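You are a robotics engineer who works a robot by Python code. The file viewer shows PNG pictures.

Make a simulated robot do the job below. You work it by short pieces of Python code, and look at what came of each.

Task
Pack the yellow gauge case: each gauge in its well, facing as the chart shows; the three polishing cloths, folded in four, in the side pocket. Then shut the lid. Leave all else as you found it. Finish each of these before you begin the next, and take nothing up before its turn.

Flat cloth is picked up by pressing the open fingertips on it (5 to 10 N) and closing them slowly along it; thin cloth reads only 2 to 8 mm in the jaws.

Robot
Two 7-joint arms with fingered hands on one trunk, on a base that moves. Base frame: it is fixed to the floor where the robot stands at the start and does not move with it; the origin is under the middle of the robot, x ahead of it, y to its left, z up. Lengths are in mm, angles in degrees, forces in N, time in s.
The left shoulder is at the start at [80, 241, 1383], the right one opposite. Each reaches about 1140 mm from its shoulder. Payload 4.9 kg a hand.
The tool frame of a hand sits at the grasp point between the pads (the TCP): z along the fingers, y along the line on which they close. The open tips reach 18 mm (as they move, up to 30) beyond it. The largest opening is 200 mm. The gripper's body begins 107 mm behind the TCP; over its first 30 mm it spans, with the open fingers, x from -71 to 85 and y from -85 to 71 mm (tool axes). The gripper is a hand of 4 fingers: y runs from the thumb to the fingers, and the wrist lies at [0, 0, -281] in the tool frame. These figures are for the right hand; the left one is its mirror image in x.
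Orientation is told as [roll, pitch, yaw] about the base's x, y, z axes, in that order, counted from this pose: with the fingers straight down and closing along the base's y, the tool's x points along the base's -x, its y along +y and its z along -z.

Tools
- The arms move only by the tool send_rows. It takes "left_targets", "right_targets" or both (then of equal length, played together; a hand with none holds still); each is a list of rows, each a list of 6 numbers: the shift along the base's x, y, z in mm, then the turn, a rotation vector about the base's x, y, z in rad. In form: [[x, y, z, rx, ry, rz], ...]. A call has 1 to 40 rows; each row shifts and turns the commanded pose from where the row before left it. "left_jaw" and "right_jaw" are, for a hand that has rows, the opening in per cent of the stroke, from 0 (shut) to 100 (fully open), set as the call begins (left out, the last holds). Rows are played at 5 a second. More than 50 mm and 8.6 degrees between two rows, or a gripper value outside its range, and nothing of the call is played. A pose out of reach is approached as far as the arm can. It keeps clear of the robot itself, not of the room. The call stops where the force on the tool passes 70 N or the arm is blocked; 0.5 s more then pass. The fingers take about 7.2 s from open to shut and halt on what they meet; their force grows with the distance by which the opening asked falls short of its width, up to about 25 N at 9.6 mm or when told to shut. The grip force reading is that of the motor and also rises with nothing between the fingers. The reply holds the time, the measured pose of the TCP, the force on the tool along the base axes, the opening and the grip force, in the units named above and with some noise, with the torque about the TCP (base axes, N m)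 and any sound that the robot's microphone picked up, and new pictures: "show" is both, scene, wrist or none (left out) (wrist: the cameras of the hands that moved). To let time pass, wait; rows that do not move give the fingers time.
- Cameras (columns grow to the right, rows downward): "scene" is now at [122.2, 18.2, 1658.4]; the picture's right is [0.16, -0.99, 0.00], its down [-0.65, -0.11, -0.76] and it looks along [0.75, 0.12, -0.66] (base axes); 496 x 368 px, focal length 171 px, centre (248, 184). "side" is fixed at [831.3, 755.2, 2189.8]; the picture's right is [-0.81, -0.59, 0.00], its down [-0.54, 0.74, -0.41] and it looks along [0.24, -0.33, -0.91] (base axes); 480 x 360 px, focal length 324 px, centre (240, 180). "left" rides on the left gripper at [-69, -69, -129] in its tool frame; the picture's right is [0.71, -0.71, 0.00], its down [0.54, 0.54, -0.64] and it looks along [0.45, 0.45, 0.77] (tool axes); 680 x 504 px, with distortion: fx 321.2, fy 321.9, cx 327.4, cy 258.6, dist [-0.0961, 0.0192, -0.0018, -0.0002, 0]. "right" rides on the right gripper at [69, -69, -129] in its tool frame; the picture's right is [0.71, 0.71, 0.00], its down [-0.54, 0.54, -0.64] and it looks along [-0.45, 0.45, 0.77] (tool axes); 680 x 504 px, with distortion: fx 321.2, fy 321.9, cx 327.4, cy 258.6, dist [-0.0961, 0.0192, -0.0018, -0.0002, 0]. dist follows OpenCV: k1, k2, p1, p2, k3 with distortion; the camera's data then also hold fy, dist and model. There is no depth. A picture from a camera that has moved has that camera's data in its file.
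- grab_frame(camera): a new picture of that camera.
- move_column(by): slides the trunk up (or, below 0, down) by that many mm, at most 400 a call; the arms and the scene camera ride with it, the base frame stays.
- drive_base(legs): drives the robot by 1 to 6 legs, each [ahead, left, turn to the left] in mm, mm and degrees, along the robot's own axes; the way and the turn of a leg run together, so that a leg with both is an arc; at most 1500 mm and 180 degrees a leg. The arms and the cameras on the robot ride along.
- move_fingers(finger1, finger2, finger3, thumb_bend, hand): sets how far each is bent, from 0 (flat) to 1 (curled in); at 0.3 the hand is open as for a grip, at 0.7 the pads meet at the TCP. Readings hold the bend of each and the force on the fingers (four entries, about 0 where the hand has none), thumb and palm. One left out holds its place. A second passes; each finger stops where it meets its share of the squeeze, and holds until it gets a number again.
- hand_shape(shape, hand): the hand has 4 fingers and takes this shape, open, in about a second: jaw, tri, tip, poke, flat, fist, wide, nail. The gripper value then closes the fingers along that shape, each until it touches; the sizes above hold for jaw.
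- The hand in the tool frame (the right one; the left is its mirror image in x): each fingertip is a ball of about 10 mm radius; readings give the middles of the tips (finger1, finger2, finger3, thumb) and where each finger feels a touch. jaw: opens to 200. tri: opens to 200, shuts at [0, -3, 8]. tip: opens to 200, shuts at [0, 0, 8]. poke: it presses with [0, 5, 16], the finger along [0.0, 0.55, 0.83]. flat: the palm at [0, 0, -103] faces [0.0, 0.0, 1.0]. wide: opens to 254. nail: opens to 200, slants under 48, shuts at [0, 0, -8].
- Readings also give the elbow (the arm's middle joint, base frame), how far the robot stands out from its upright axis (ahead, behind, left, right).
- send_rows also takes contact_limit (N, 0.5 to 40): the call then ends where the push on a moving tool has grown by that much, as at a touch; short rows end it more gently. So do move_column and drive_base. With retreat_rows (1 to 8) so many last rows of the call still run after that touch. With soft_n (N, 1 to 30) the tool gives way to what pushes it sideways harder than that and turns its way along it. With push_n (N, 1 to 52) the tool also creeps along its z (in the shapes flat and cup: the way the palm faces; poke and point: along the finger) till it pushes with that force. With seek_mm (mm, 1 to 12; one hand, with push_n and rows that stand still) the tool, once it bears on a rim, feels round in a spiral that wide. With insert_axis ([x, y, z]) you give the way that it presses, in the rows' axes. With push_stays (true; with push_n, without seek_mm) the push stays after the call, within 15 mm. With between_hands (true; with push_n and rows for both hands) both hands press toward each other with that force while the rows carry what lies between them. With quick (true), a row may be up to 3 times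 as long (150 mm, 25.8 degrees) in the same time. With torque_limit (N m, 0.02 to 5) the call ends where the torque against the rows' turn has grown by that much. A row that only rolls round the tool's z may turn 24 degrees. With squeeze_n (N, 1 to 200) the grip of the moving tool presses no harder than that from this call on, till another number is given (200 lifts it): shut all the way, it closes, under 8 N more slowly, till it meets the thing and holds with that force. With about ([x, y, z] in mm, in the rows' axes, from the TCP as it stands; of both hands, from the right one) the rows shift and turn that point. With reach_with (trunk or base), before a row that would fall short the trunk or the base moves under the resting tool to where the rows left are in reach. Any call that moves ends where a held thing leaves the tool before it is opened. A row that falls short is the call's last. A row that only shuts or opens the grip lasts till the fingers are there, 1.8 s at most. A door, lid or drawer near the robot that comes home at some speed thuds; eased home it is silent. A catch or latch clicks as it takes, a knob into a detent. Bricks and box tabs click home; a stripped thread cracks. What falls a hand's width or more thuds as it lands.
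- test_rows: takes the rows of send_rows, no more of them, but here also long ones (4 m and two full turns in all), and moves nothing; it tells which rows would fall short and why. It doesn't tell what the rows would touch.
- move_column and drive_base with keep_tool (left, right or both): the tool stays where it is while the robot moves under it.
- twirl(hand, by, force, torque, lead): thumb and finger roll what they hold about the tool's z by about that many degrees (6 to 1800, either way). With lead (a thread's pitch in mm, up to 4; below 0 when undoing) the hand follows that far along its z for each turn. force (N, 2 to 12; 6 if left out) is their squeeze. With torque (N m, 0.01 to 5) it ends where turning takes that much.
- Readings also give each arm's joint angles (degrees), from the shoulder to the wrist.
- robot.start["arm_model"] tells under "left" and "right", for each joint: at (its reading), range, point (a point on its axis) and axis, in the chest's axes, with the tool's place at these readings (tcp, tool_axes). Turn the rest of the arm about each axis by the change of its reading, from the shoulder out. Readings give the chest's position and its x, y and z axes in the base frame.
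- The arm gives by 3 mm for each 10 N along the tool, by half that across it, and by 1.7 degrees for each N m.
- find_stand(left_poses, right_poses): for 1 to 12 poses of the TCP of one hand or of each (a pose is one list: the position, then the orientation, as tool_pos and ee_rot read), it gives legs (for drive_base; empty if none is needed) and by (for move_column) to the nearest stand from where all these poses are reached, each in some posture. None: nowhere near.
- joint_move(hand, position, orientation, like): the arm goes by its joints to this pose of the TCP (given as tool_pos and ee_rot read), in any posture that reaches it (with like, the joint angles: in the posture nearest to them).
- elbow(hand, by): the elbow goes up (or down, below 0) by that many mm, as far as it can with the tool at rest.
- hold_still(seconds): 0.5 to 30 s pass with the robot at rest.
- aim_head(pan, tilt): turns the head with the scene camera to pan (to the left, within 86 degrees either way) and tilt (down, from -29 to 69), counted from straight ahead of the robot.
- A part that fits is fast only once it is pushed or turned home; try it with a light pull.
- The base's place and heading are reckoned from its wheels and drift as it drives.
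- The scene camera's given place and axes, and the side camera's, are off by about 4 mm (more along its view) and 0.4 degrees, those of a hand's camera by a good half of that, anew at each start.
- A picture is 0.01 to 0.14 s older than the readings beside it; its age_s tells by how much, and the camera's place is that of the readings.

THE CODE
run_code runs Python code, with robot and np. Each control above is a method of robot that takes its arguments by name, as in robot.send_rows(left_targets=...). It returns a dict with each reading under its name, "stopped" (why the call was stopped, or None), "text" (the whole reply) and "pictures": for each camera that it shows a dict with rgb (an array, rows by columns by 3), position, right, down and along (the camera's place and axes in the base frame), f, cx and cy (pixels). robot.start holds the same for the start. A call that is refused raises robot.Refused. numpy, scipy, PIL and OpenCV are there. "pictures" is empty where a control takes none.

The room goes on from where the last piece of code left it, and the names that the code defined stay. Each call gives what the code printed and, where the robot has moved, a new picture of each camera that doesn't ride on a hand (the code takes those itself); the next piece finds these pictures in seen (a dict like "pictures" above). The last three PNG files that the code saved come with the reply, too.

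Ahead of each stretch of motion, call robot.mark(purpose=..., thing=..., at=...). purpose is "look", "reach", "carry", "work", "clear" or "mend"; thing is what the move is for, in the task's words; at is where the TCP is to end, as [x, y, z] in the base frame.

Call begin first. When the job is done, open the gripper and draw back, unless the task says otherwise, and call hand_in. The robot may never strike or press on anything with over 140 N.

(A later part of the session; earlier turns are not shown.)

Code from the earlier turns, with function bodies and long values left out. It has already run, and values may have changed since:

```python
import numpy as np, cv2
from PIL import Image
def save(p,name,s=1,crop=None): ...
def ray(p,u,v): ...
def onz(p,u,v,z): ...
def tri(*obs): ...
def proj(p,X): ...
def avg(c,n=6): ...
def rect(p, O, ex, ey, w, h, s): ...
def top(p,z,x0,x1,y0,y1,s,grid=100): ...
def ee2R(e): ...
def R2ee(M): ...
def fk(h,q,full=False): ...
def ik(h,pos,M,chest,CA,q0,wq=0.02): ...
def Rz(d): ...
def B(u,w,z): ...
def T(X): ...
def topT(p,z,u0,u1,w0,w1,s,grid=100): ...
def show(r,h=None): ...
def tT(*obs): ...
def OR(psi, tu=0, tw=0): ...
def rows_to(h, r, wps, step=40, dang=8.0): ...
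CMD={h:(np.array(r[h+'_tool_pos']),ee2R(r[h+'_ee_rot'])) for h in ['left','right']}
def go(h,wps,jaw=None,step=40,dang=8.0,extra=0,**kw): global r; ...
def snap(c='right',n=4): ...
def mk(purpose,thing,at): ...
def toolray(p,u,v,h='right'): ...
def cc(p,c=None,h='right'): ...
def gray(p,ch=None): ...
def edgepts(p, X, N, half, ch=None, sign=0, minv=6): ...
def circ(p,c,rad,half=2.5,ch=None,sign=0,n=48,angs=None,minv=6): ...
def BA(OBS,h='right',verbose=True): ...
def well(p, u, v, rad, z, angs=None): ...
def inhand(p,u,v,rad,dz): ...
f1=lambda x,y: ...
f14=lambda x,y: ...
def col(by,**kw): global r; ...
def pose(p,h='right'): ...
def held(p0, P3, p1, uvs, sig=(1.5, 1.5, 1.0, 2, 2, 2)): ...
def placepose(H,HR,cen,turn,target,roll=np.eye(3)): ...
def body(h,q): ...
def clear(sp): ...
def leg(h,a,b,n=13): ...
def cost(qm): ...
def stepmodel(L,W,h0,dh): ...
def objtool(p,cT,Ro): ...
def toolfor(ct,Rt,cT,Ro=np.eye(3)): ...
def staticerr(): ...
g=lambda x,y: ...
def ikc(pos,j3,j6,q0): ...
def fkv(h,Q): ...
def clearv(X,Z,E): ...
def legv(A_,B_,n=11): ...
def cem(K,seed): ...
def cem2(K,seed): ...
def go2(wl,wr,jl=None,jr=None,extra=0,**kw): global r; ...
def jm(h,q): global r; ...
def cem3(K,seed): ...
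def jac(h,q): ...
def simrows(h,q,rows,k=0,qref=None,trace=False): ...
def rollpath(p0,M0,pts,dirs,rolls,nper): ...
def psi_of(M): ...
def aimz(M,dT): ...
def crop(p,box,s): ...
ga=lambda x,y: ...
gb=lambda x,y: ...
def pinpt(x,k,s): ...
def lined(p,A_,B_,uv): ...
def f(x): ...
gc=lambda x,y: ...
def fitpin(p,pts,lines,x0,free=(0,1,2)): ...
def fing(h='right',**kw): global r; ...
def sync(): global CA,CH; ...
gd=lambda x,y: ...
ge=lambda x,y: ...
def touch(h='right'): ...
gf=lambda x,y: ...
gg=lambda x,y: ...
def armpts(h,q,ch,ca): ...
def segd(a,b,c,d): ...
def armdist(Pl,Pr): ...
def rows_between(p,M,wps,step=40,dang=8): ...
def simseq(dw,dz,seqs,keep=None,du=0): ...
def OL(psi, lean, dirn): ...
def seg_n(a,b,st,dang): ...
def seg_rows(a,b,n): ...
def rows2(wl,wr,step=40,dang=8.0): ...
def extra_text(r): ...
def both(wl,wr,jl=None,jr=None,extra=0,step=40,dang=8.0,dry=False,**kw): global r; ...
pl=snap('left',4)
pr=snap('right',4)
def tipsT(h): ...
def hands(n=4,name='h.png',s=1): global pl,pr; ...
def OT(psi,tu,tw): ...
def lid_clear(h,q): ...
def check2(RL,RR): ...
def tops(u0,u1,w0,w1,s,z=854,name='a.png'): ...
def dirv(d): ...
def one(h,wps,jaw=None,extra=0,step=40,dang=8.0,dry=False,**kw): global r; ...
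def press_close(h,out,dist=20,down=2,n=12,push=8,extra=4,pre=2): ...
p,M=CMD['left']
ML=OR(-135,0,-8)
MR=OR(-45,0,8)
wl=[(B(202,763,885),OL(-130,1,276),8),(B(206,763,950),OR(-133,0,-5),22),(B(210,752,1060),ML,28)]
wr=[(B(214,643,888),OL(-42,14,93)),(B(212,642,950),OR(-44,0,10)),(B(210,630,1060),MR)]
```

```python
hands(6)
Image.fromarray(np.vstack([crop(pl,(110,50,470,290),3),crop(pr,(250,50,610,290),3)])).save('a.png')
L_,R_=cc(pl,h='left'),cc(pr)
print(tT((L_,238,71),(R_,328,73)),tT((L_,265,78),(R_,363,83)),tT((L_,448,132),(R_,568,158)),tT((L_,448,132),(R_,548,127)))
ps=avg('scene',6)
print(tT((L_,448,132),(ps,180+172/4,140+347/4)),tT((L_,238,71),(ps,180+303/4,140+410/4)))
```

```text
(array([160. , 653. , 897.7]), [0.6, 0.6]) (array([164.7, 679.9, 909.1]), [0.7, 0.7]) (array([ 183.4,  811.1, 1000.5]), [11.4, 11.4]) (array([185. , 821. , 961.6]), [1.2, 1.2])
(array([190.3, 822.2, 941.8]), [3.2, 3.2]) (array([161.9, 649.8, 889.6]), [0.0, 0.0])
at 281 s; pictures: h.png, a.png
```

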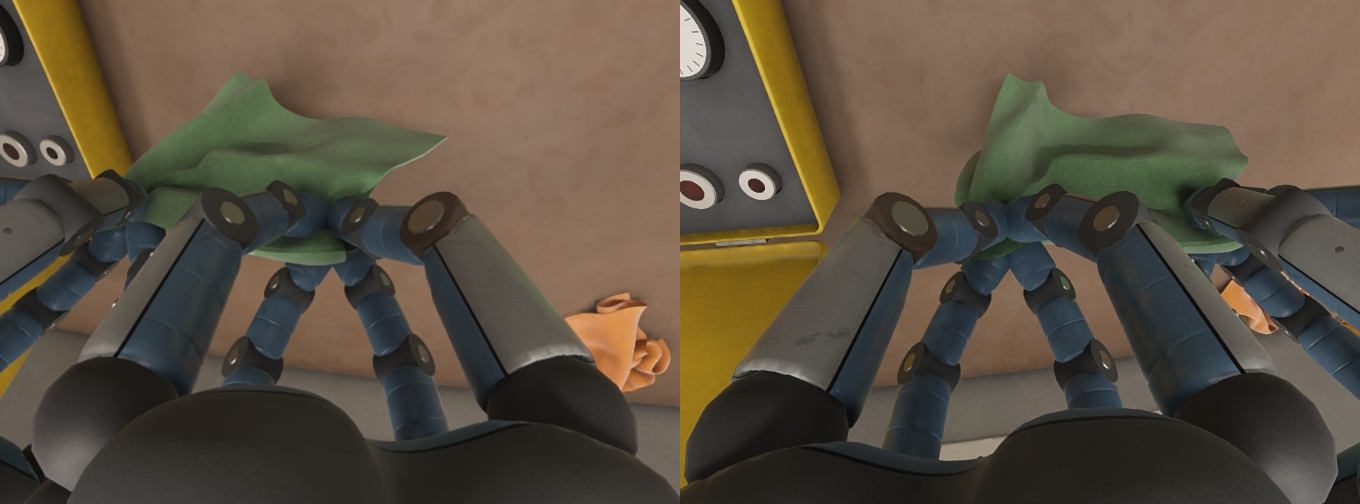

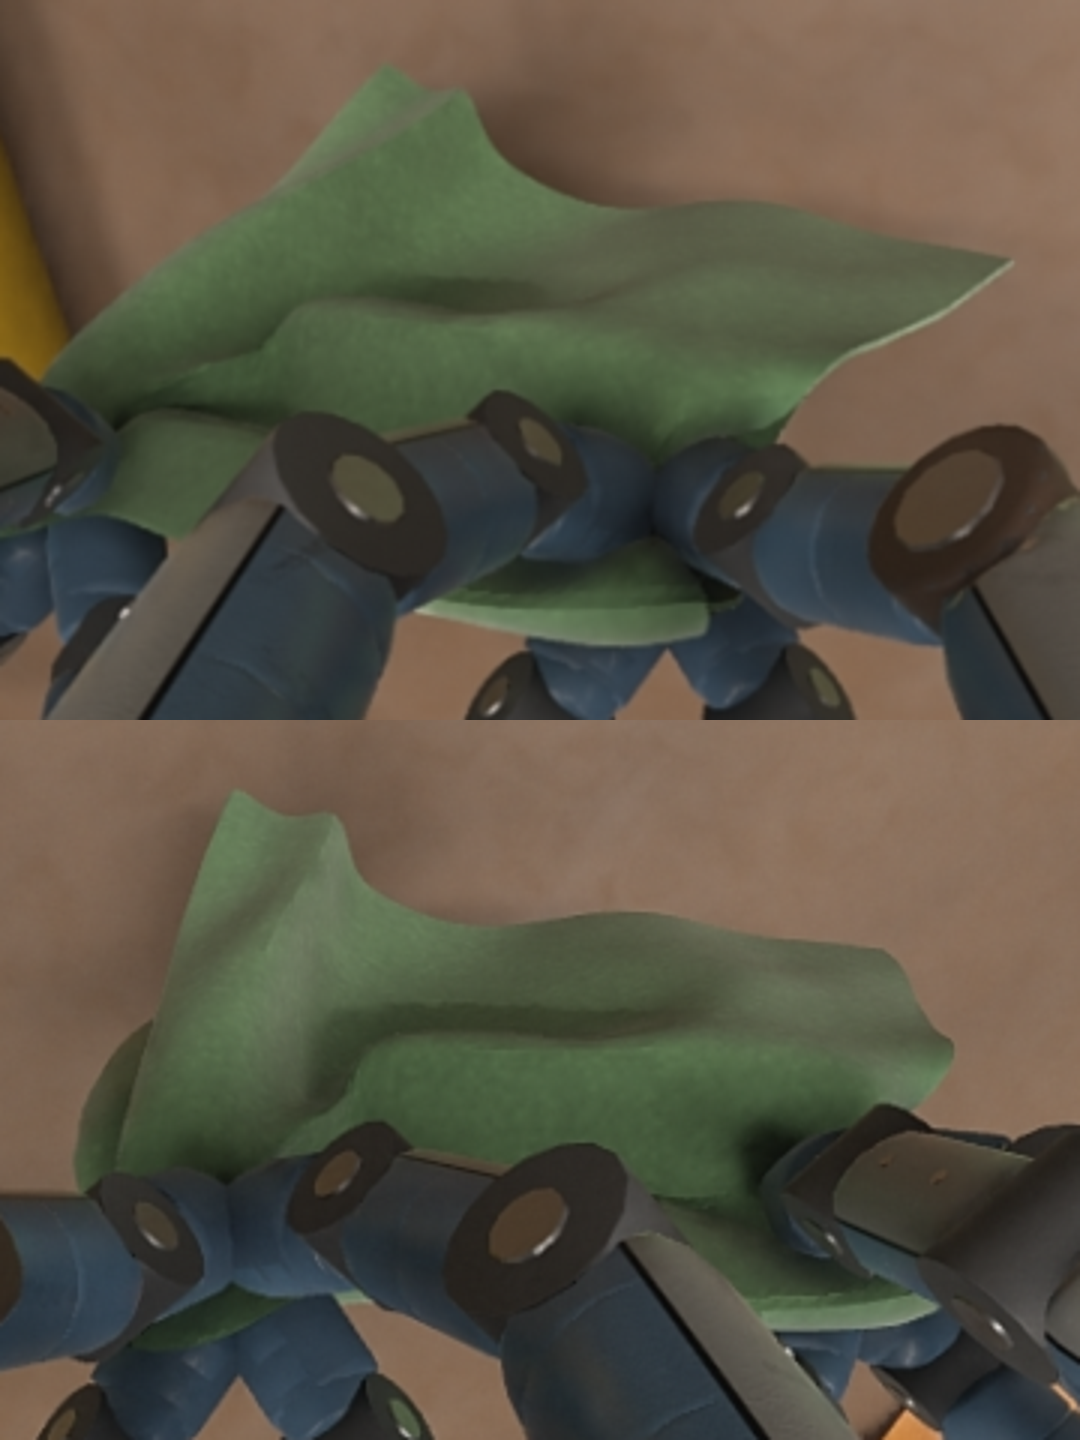

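```python
ML=OR(-135,0,-12);MR=OR(-45,0,6)
wl=[(B(210,690,1112),OR(-135,0,-9)),(B(215,260,1115),ML),(B(228,180,1090),ML)]
wr=[(B(210,567,1112),OR(-45,0,8)),(B(215,137,1115),MR),(B(228,57,1090),MR)]
both(wl,wr,dry=True)
both(wl+[(B(228,180,1040),OR(-135,4,-12)),(B(85,180,915),OR(-135,15,-10))],wr+[(B(228,57,1040),OR(-45,4,6)),(B(85,57,915),OR(-45,15,6))],dry=True)
```

```text
rows 17 min d 151 end L [-24.  86. -83.  49.  85. -81.  28.] R [ 77.  89. -90.  95.  95. -87. -27.] J4 range 49.0 115.0 95.0 115.0
lid L [227, 211, 196, 165, 137, 113, 94, 82, 80, 80, 80, 79, 79, 78, 72, 65, 59]
lid R [118, 108, 102, 88, 82, 82, 82, 81, 81, 81, 81, 80, 80, 79, 73, 66, 60]
['every row is in reach']
rows 24 min d 151 end L [-24.  77. -99.  77.  61. -73.  62.] R [ 104.   75. -107.  119.   69.  -66.  -27.] J4 range 49.0 115.0 95.0 119.0
lid L [227, 211, 196, 165, 137, 113, 94, 82, 80, 80, 80, 79, 79, 78, 72, 65, 59, 54, 48, 71, 93, 113, 138, 160]
lid R [118, 108, 102, 88, 82, 82, 82, 81, 81, 81, 81, 80, 80, 79, 73, 66, 60, 55, 49, 72, 94, 114, 139, 161]
['every row is in reach']
at 281 s; pictures: scene, side
```

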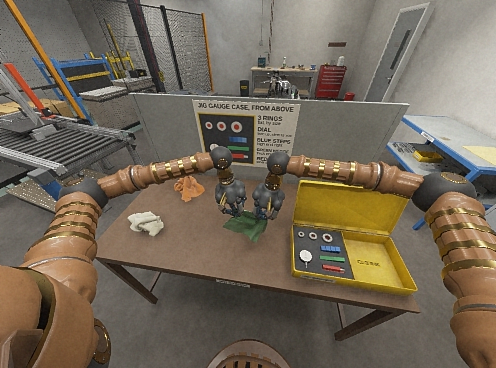

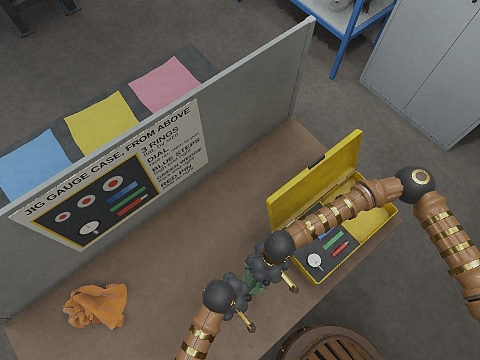

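```python
ML=OR(-135,0,-14);MR=OR(-45,0,3)
wl=[(B(210,690,1112),OR(-135,0,-9)),(B(215,260,1115),ML),(B(222,180,1100),ML)]
wr=[(B(210,567,1112),OR(-45,0,8)),(B(215,137,1115),MR),(B(222,57,1100),MR)]
mk('carry','green polishing cloth',B(222,57,1100))
both(wl,wr,extra=1)
robot.grab_frame(camera='side')
hands(6)
pd=avg('side',8);ps=avg('scene',8)
Image.fromarray(np.hstack([crop(pd,(280,140,430,290),5),crop(ps,(300,160,450,310),5)])).save('a.png')
```

```text
t 284.9 stopped None
left T [ 221.8  178.9 1100.4] rot [10.0, -10.0, -150.4] F [-0.2, -1.2, -0.4] open 6.2 grip 24.9 q [-21.3, 85.4, -81.8, 54.7, 84.9, -80.1, 30.2]
right T [ 220.8   55.3 1099.1] rot [2.5, 2.3, -59.4] F [2.3, 2.4, 0.4] open 7.5 grip 25.2 q [76.7, 90.7, -90.6, 97.9, 93.4, -87.8, -24.1]
   left ff [0.0, 0.0, 0.1, 0.0, 0.0, 0.0] tips [[-13.1, 0.7, 7.5], [3.4, 11.8, 5.5], [12.9, 2.0, 9.0], [-0.7, -10.8, 8.2]]
   right ff [0.0, 0.1, 0.0, 0.1, 0.1, 0.0] tips [[10.4, -2.4, 5.7], [-2.5, 11.9, 7.7], [-13.2, 3.9, 5.3], [0.0, -11.3, 7.1]]
at 286 s; pictures: scene, side, h.png, a.png
```

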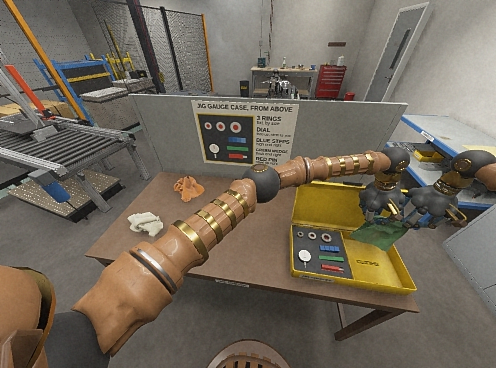

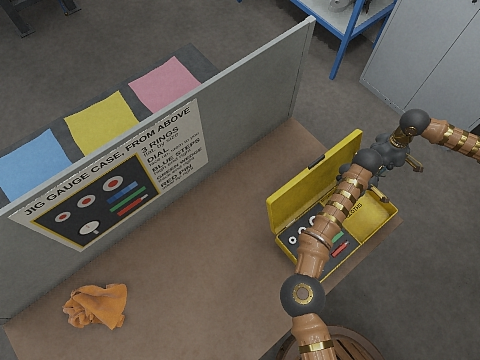

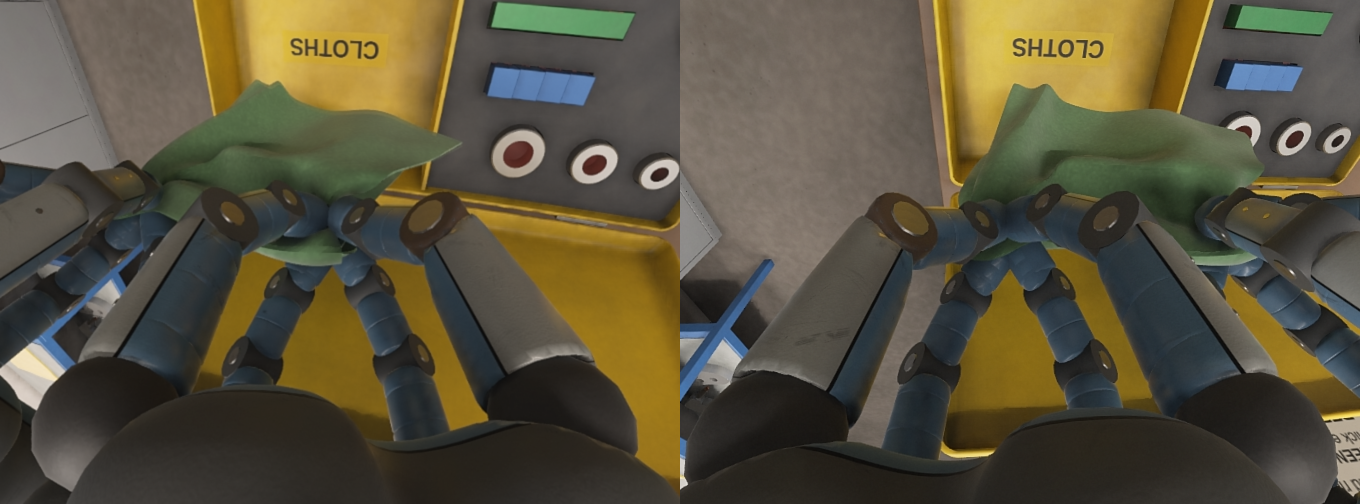

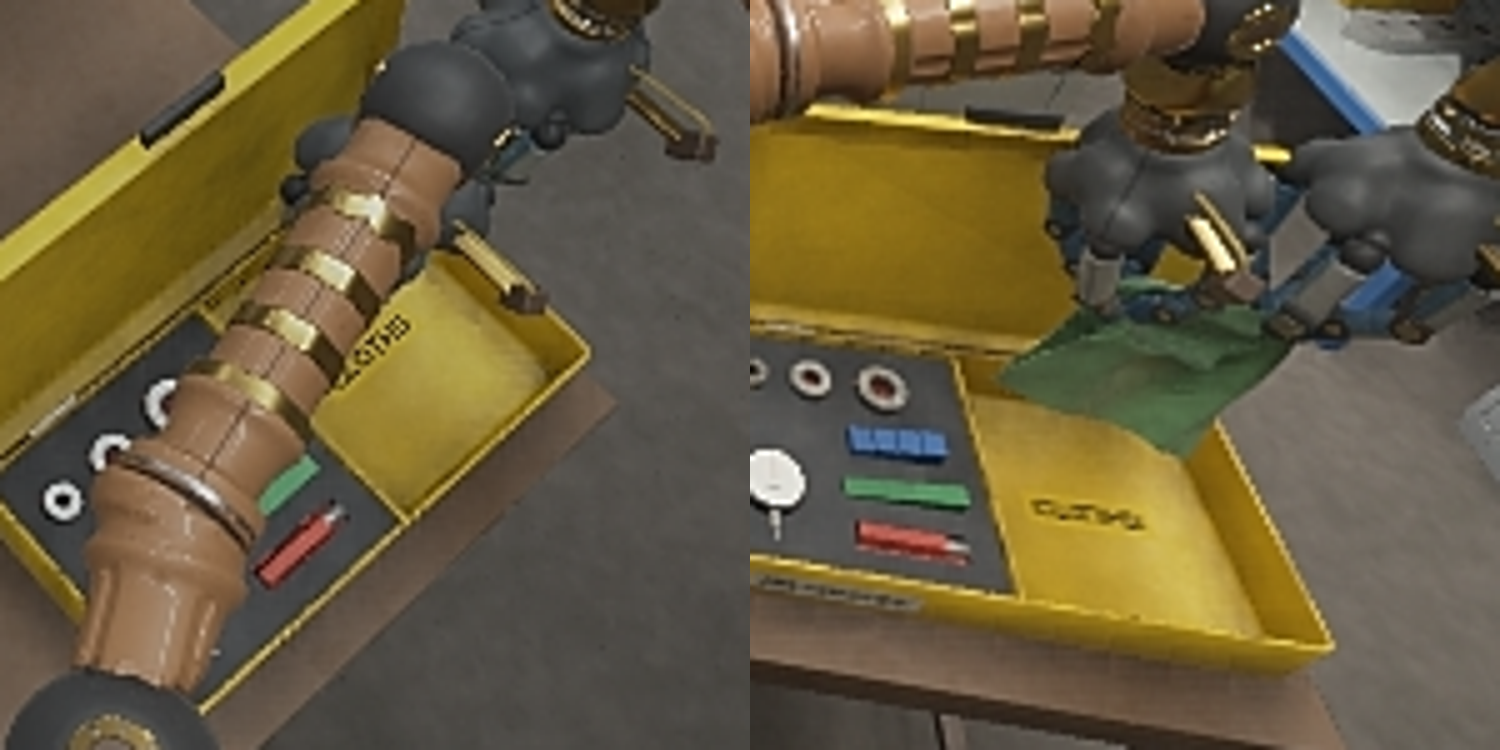

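```python
def pair(u,wc,z,yaw,tu,D=123,ll=-12,lr=4,st=None):
    d=np.radians(yaw);off=np.array([-np.sin(d),np.cos(d)])*D/2
    Ry=Rz(yaw)
    a=(B(u+off[0],wc+off[1],z),Ry@OR(-135,tu,ll));b=(B(u-off[0],wc-off[1],z),Ry@OR(-45,tu,lr))
    return (a+(st,),b+(st,)) if st else (a,b)
def pairs(L_): return [x[0] for x in L_],[x[1] for x in L_]
wl,wr=pairs([pair(258,104,1035,-3,27)])
both(wl,wr,step=20,dry=True)
mk('carry','green polishing cloth',B(90,55,915))
both(wl,wr,step=20,extra=1)
hands(6)
pd=avg('side',8);ps=avg('scene',8)
Image.fromarray(np.hstack([crop(pd,(280,140,430,290),5),crop(ps,(300,160,450,310),5)])).save('a.png')
```

```text
rows 4 min d 151 end L [-22.  85. -96.  65.  60. -69.  46.] R [ 89.  79. -94. 110.  70. -64. -19.] J4 range 58.0 65.0 102.0 110.0
lid L [60, 53, 43, 35]
lid R [63, 57, 50, 44]
['every row is in reach']
t 287.3 stopped None
left T [ 261.6  164.  1035. ] rot [27.9, 10.0, -149.8] F [-0.9, -1.7, -2.1] open 6.2 grip 25.3 q [-21.7, 85.2, -96.4, 64.8, 60.8, -68.4, 46.3]
right T [ 253.3   40.4 1034. ] rot [22.5, -15.8, -65.7] F [1.5, 0.3, 0.3] open 7.5 grip 24.4 q [88.8, 79.4, -94.1, 109.7, 70.4, -63.5, -18.7]
   left ff [0.0, 0.1, 0.0, 0.0, 0.0, 0.1] tips [[-13.7, 0.8, 8.1], [3.4, 11.8, 5.5], [12.9, 2.0, 9.0], [-0.7, -10.8, 8.2]]
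   right ff [0.1, 0.1, 0.1, 0.0, 0.0, 0.0] tips [[10.4, -2.4, 5.7], [-2.5, 11.9, 7.7], [-13.2, 3.9, 5.3], [0.0, -11.3, 7.1]]
at 288 s; pictures: scene, side, h.png, a.png
```

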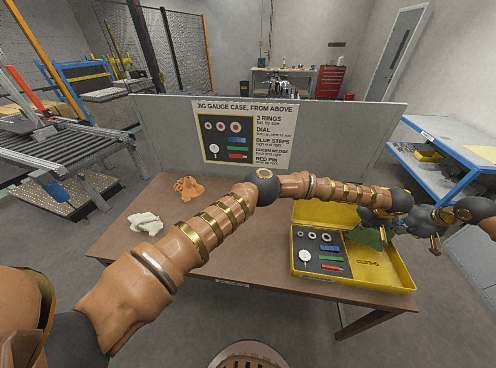

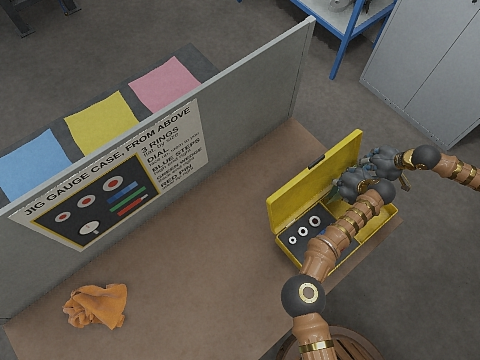

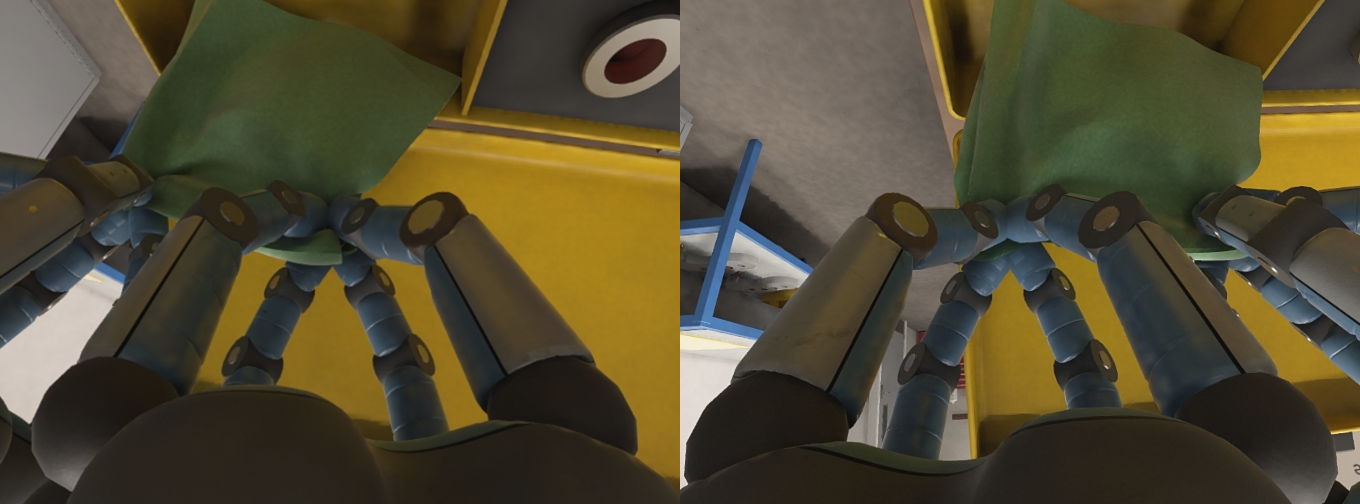

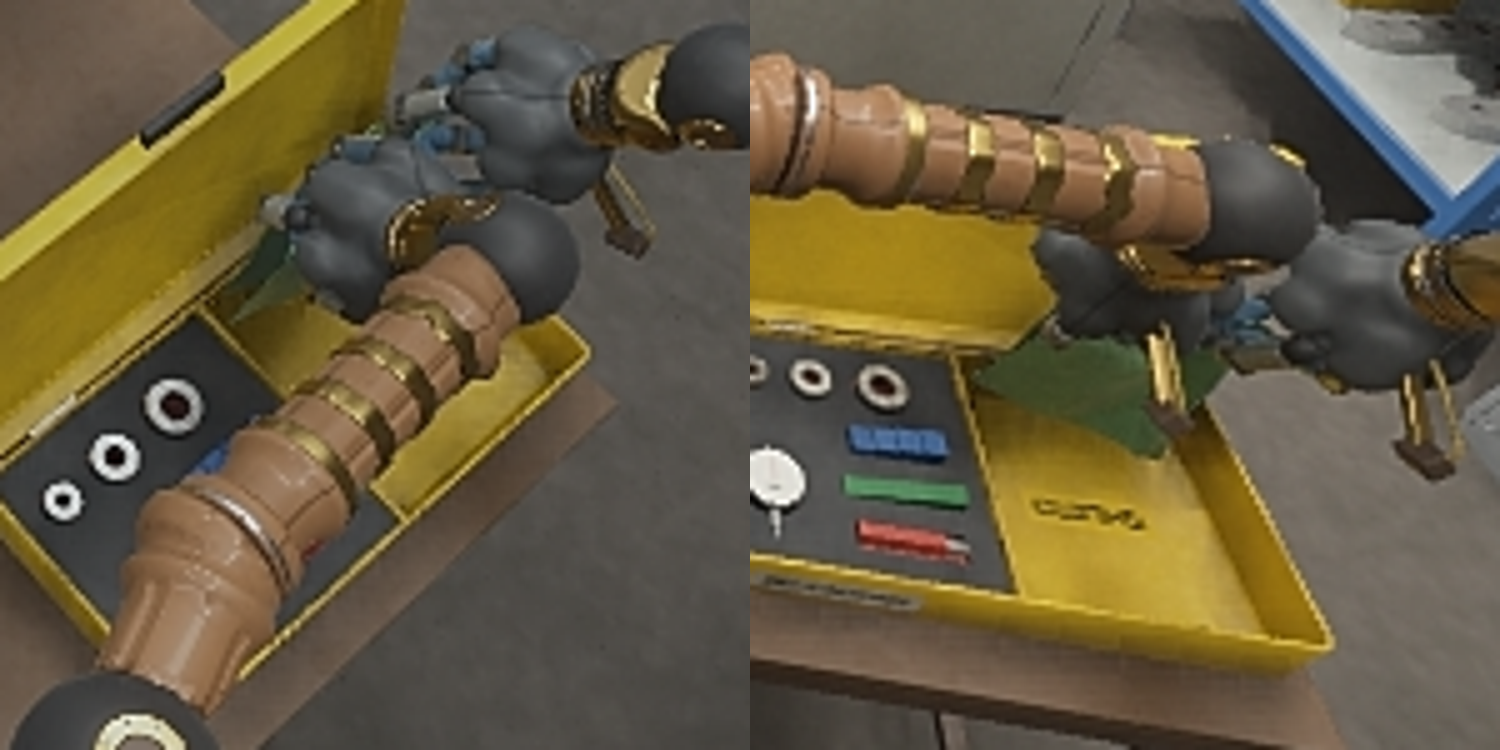

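```python
L_,R_=cc(pl,h='left'),cc(pr)
print('open corner',tT((L_,461,77),(R_,582,68)), tT((L_,461,77),(ps,300+228/5,160+383/5)))
for z in [860,870,880,890,900]:
    X=onz(ps,382,251.6,z);print(z,T(X).round(0),np.linalg.norm(X-CMD['right'][0]).round(),proj(L_,X).round(),proj(R_,X).round())
print('divider/back corner',T(onz(L_,464,113,920)).round(1),'right/back',T(onz(R_,270,113,920)).round(1))
```

```text
open corner (array([248.8, 222.5, 919.5]), [0.5, 0.5]) (array([240.1, 220.9, 928.4]), [2.4, 2.4])
860 [227.  32. 860.] 178.0 [197. -14.] [297.  -2.]
870 [220.  39. 870.] 169.0 [197. -17.] [307.  -6.]
880 [214.  47. 880.] 160.0 [196. -20.] [318. -10.]
890 [208.  54. 890.] 153.0 [196. -24.] [331. -14.]
900 [201.  61. 900.] 146.0 [196. -28.] [345. -18.]
divider/back corner [275.2 230.9 920. ] right/back [270.4   6.6 920. ]
at 288 s; pictures: none, as the robot has not moved
```

```python
def pair2(uR,wR,zR,du,dz,tu,yaw,D=123,ll=-11,lr=5):
    dw=np.sqrt(D*D-du*du-dz*dz);Ry=Rz(yaw)
    return (B(uR+du,wR+dw,zR+dz),Ry@OR(-135,tu,ll)),(B(uR,wR,zR),Ry@OR(-45,tu,lr))
wl,wr=pairs([pair2(273,50,1020,6,-18,27,-3,ll=-14,lr=2),pair2(262,51,1008,7,-22,27,-3,ll=-14,lr=2),pair2(205,54,1002,14,-20,26,-6,ll=-13,lr=3),pair2(160,56,985,19,-15,23,-8),pair2(120,57,955,23,-8,18,-10),pair2(93,58,922,25,0,14,-11)])
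both(wl,wr,step=20,dry=True)
```

```text
rows 15 min d 150 end L [-20.  77. -98.  75.  65. -67.  45.] R [ 101.   76. -107.  121.   65.  -68.  -10.] J4 range 63.0 76.0 108.0 121.0
lid L [24, 8, 11, 26, 42, 57, 67, 77, 87, 95, 103, 111, 117, 121, 125]
lid R [33, 23, 28, 44, 61, 79, 91, 103, 114, 122, 130, 140, 146, 149, 154]
['every row is in reach']
at 288 s; pictures: scene, side
```

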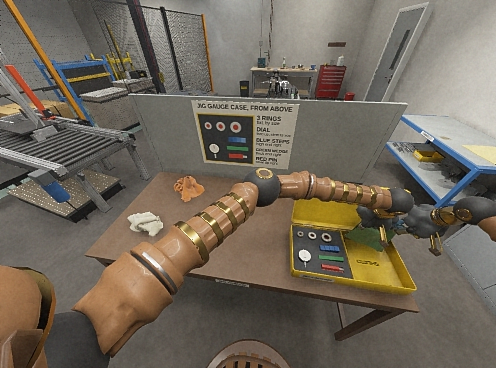

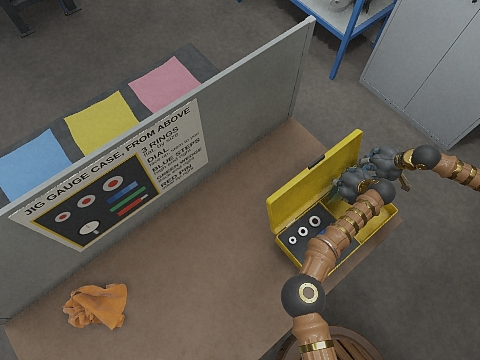

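```python
both(wl[:4],wr[:4],step=20)
hands(4,name='h1.png')
ps=avg('scene',6);pd=avg('side',6)
Image.fromarray(np.hstack([crop(pd,(280,140,430,290),5),crop(ps,(300,160,450,310),5)])).save('a.png')
```

```text
t 290.7 stopped None
left T [178.8 176.4 970.8] rot [24.4, 8.1, -155.8] F [0.3, -0.8, -0.6] open 6.2 grip 25.2 q [-19.4, 80.9, -98.6, 75.0, 58.9, -68.4, 49.6]
right T [158.5  54.5 984.5] rot [20.3, -12.4, -69.7] F [1.5, -1.6, -3.5] open 7.5 grip 24.8 q [98.4, 76.3, -100.4, 120.0, 64.7, -65.6, -12.1]
   left ff [0.0, 0.1, 0.1, 0.1, 0.1, 0.0] tips [[-13.7, 0.8, 8.1], [3.2, 11.2, 4.6], [12.9, 2.0, 9.0], [-0.7, -10.8, 8.2]]
   right ff [0.1, 0.0, 0.0, 0.0, 0.0, 0.0] tips [[10.4, -2.4, 5.7], [-2.5, 11.9, 7.7], [-13.2, 3.9, 5.3], [0.0, -11.3, 7.1]]
at 291 s; pictures: scene, side, h1.png, a.png
```

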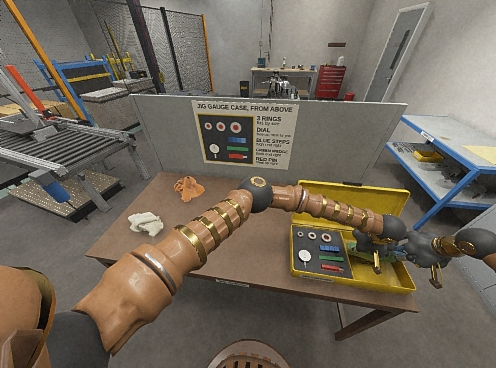

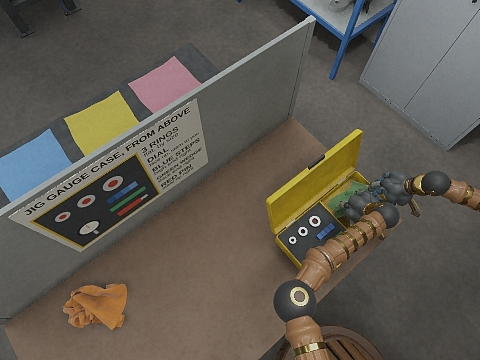

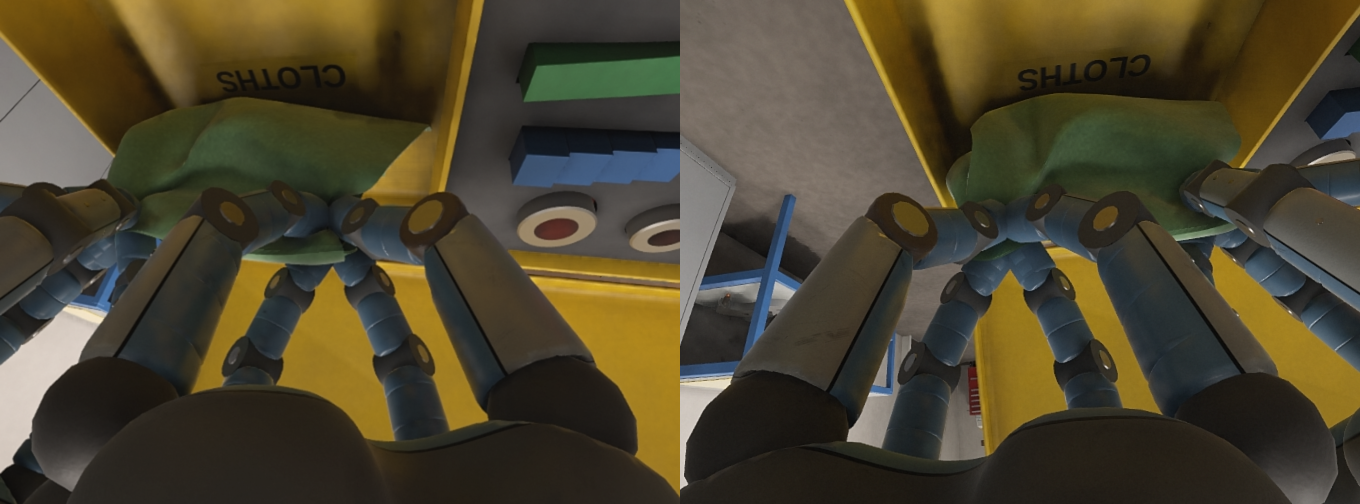

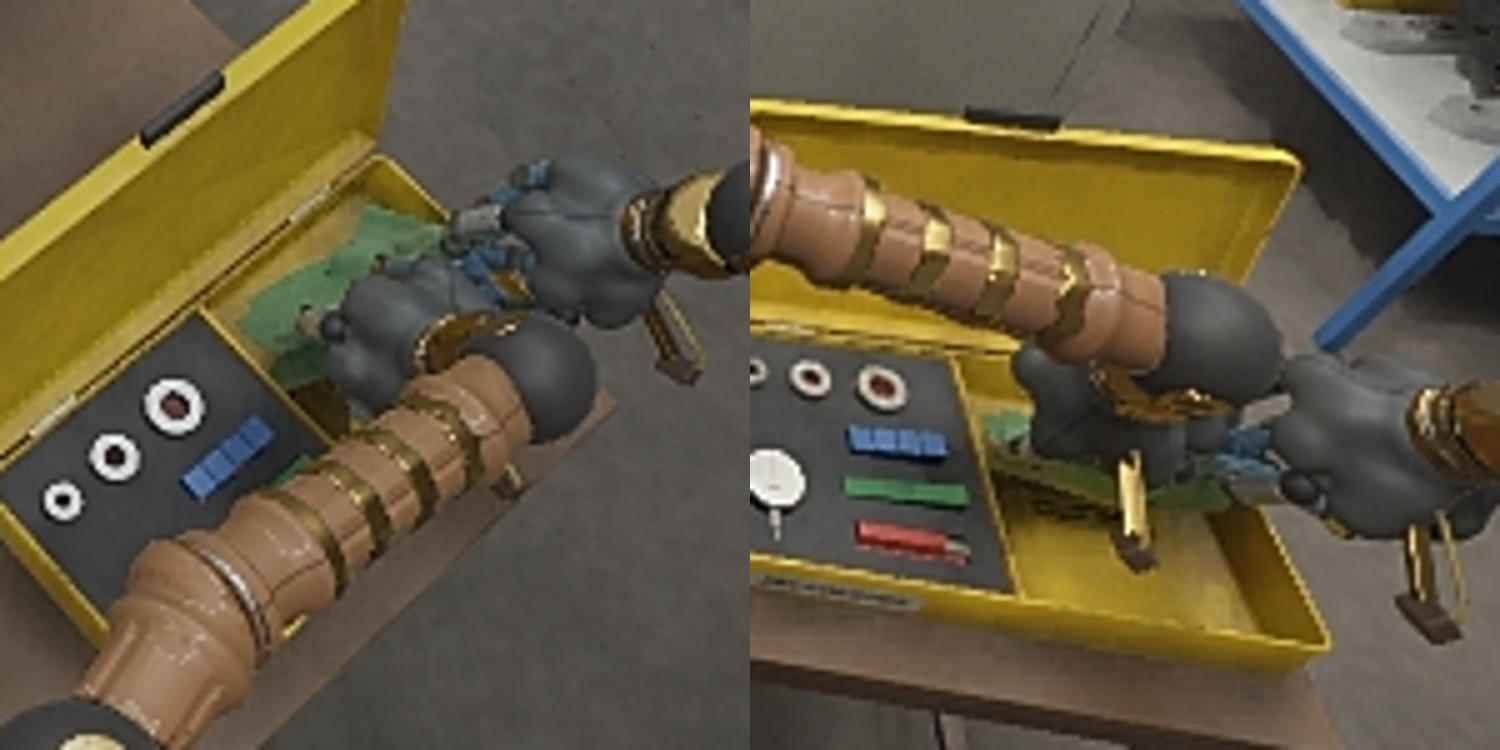

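```python
L_,R_=cc(pl,h='left'),cc(pr)
Image.fromarray(np.vstack([crop(pl,(90,60,470,270),3),crop(pr,(240,60,620,270),3)])).save('a.png')
for z in [855,865,875,885,895]:
    X=onz(L_,430,127,z);print(z,T(X).round(0),np.linalg.norm(X-CMD['left'][0]).round(),proj(R_,X).round(),proj(pd,X+B(8,15,0)-B(0,0,0)).round())
Image.fromarray(topT(pd,858,20,320,-10,300,3,50)).save('b.png')
```

```text
855 [205. 225. 855.] 127.0 [524. 106.] [329. 217.]
865 [197. 224. 865.] 117.0 [533. 106.] [331. 218.]
875 [188. 224. 875.] 106.0 [542. 105.] [334. 218.]
885 [180. 223. 885.] 97.0 [552. 105.] [336. 219.]
895 [172. 223. 895.] 88.0 [564. 104.] [338. 220.]
at 291 s; pictures: a.png, b.png
```

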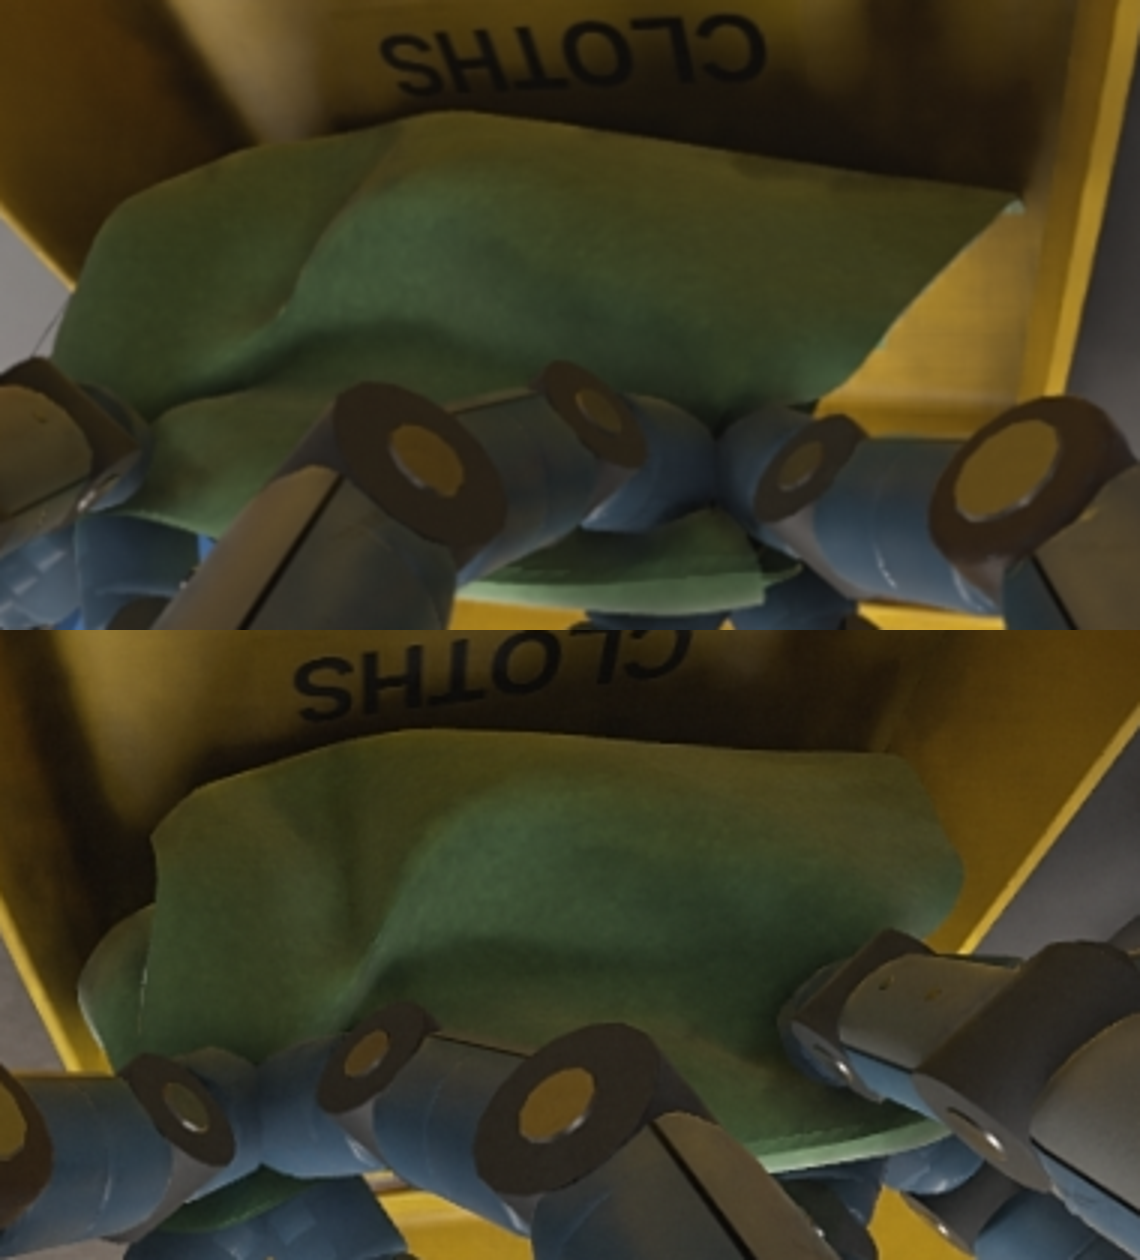

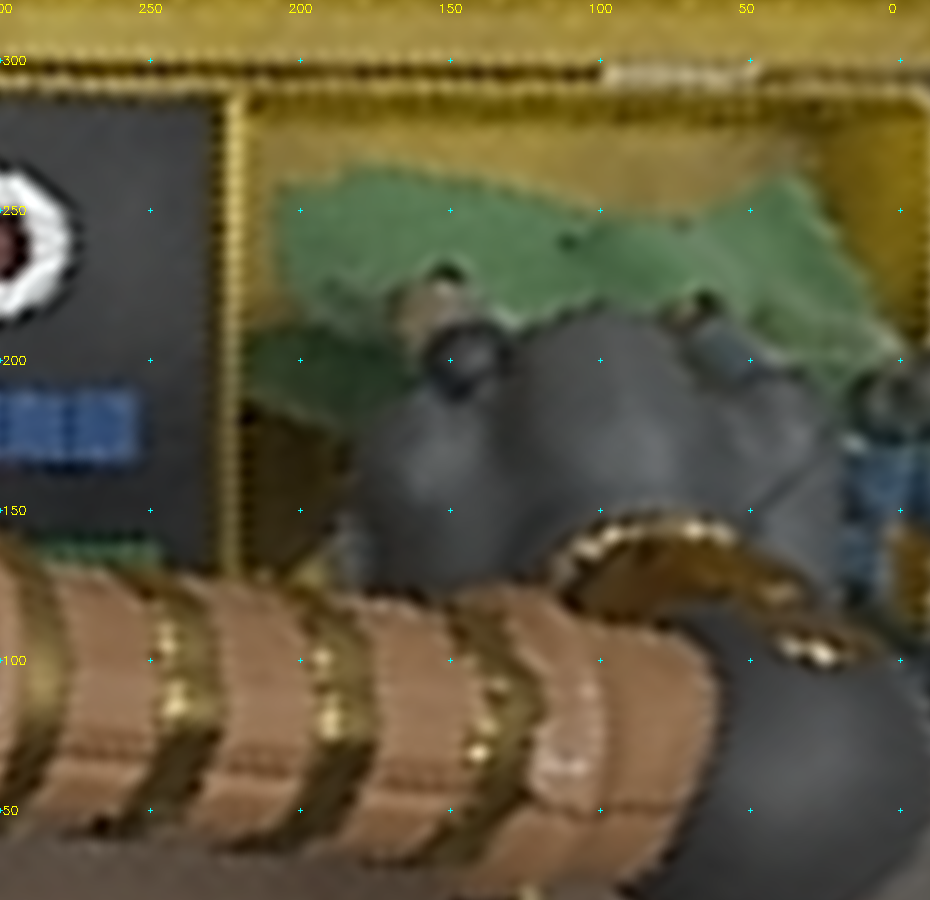

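```python
wl,wr=pairs([pair2(222,60,1004,24,-26,27,-8,ll=-17,lr=0),pair2(222,62,996,24,-42,27,-9,ll=-20,lr=-3),pair2(160,60,983,26,-38,23,-10,ll=-19,lr=-2),pair2(120,57,955,26,-24,18,-11,ll=-15,lr=2),pair2(93,57,922,25,-3,14,-11)])
both(wl,wr,step=20,dry=True)
both(wl[:3],wr[:3],step=20)
hands(4,name='h1.png')
pd=avg('side',8);Image.fromarray(topT(pd,858,20,320,-10,300,3,50)).save('b.png')
```

```text
rows 16 min d 152 end L [-20.  77. -98.  75.  65. -67.  45.] R [ 102.   75. -107.  120.   65.  -69.  -11.] J4 range 72.0 78.0 117.0 123.0
lid L [72, 58, 44, 29, 24, 18, 31, 44, 57, 71, 82, 93, 103, 110, 117, 124]
lid R [101, 88, 75, 62, 60, 59, 73, 86, 98, 111, 119, 129, 138, 144, 148, 152]
['every row is in reach']
t 293.2 stopped None
left T [186.3 174.4 946. ] rot [30.1, 2.7, -158.8] F [1.0, 0.2, -0.2] open 6.2 grip 25.2 q [-14.6, 77.3, -98.9, 77.8, 54.5, -58.7, 48.7]
right T [158.6  59.4 983.3] rot [15.4, -17.4, -71.8] F [1.2, -0.2, -0.5] open 7.5 grip 24.9 q [95.3, 77.2, -101.9, 123.2, 55.7, -71.0, -2.3]
   left ff [0.0, 0.0, 0.0, 0.0, 0.1, 0.1] tips [[-14.7, 1.4, 7.3], [3.2, 11.2, 4.6], [12.9, 2.0, 9.0], [-0.7, -10.8, 8.2]]
   right ff [0.0, 0.0, 0.1, 0.0, 0.0, 0.1] tips [[10.4, -2.4, 5.7], [-2.5, 11.9, 7.7], [-13.2, 3.9, 5.3], [0.0, -11.3, 7.1]]
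at 293 s; pictures: scene, side, h1.png, b.png
```

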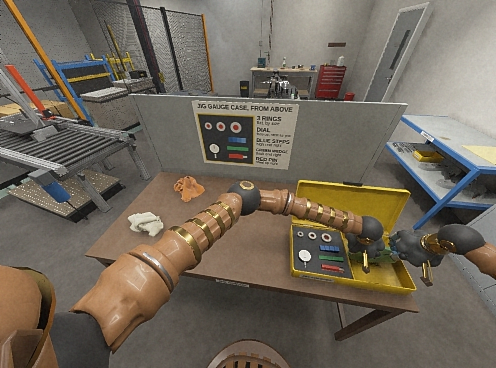

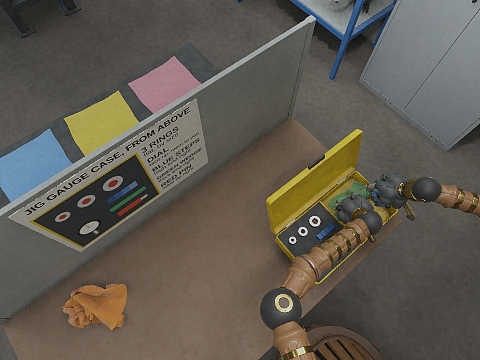

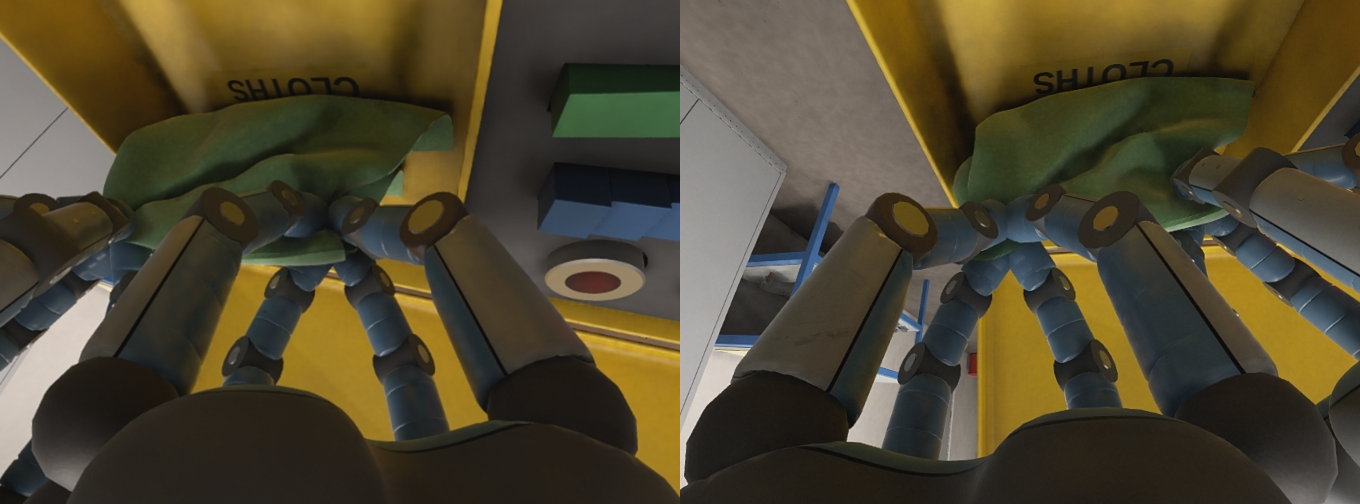

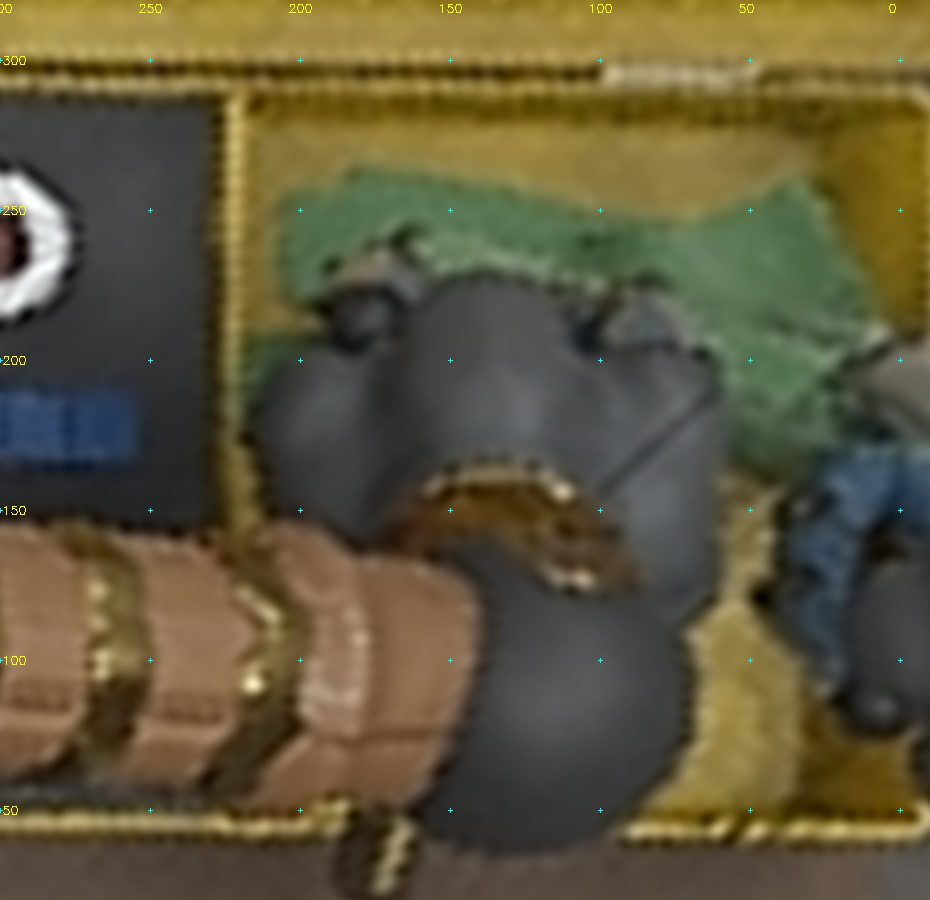

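```python
wl,wr=pairs([pair2(195,58,1008,30,-8,27,-10,ll=-13,lr=3),pair2(240,57,1016,27,-10,28,-9,ll=-13,lr=3),pair2(238,62,1003,28,-38,28,-9,ll=-19,lr=-2),pair2(195,61,995,28,-40,26,-10,ll=-19,lr=-2)])
both(wl,wr,step=18,dry=True)
mk('mend','green polishing cloth',B(195,61,995))
both(wl[:2],wr[:2],step=20,extra=2)
hands(4,name='h1.png')
pd=avg('side',8);Image.fromarray(topT(pd,858,20,320,-10,300,3,50)).save('b.png')
```

```text
rows 13 min d 150 end L [-15.  78. -99.  75.  53. -57.  47.] R [  92.   77. -100.  121.   54.  -70.   -1.] J4 range 68.0 77.0 115.0 122.0
lid L [65, 62, 59, 54, 42, 30, 18, 12, 9, 6, 16, 27, 39]
lid R [106, 101, 95, 89, 76, 63, 51, 49, 48, 47, 59, 71, 84]
['every row is in reach']
t 295.4 stopped None
left T [ 267.   176.1 1007.3] rot [29.4, 10.1, -155.5] F [-0.3, -0.8, -1.7] open 6.2 grip 25.1 q [-17.9, 82.9, -97.6, 68.3, 58.4, -63.3, 42.4]
right T [ 238.4   55.5 1016.3] rot [22.9, -16.9, -71.9] F [1.8, 0.0, -2.3] open 7.5 grip 25.3 q [90.0, 77.0, -96.3, 114.8, 61.4, -65.0, -7.5]
   left ff [0.0, 0.0, 0.0, 0.1, 0.0, 0.0] tips [[-14.7, 1.4, 7.3], [3.2, 11.2, 4.6], [12.9, 2.0, 9.0], [-0.7, -10.8, 8.2]]
   right ff [0.0, 0.0, 0.0, 0.1, 0.1, 0.0] tips [[10.4, -2.4, 5.7], [-2.5, 11.9, 7.7], [-13.2, 3.9, 5.3], [0.0, -11.3, 7.1]]
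at 296 s; pictures: scene, side, h1.png, b.png
```

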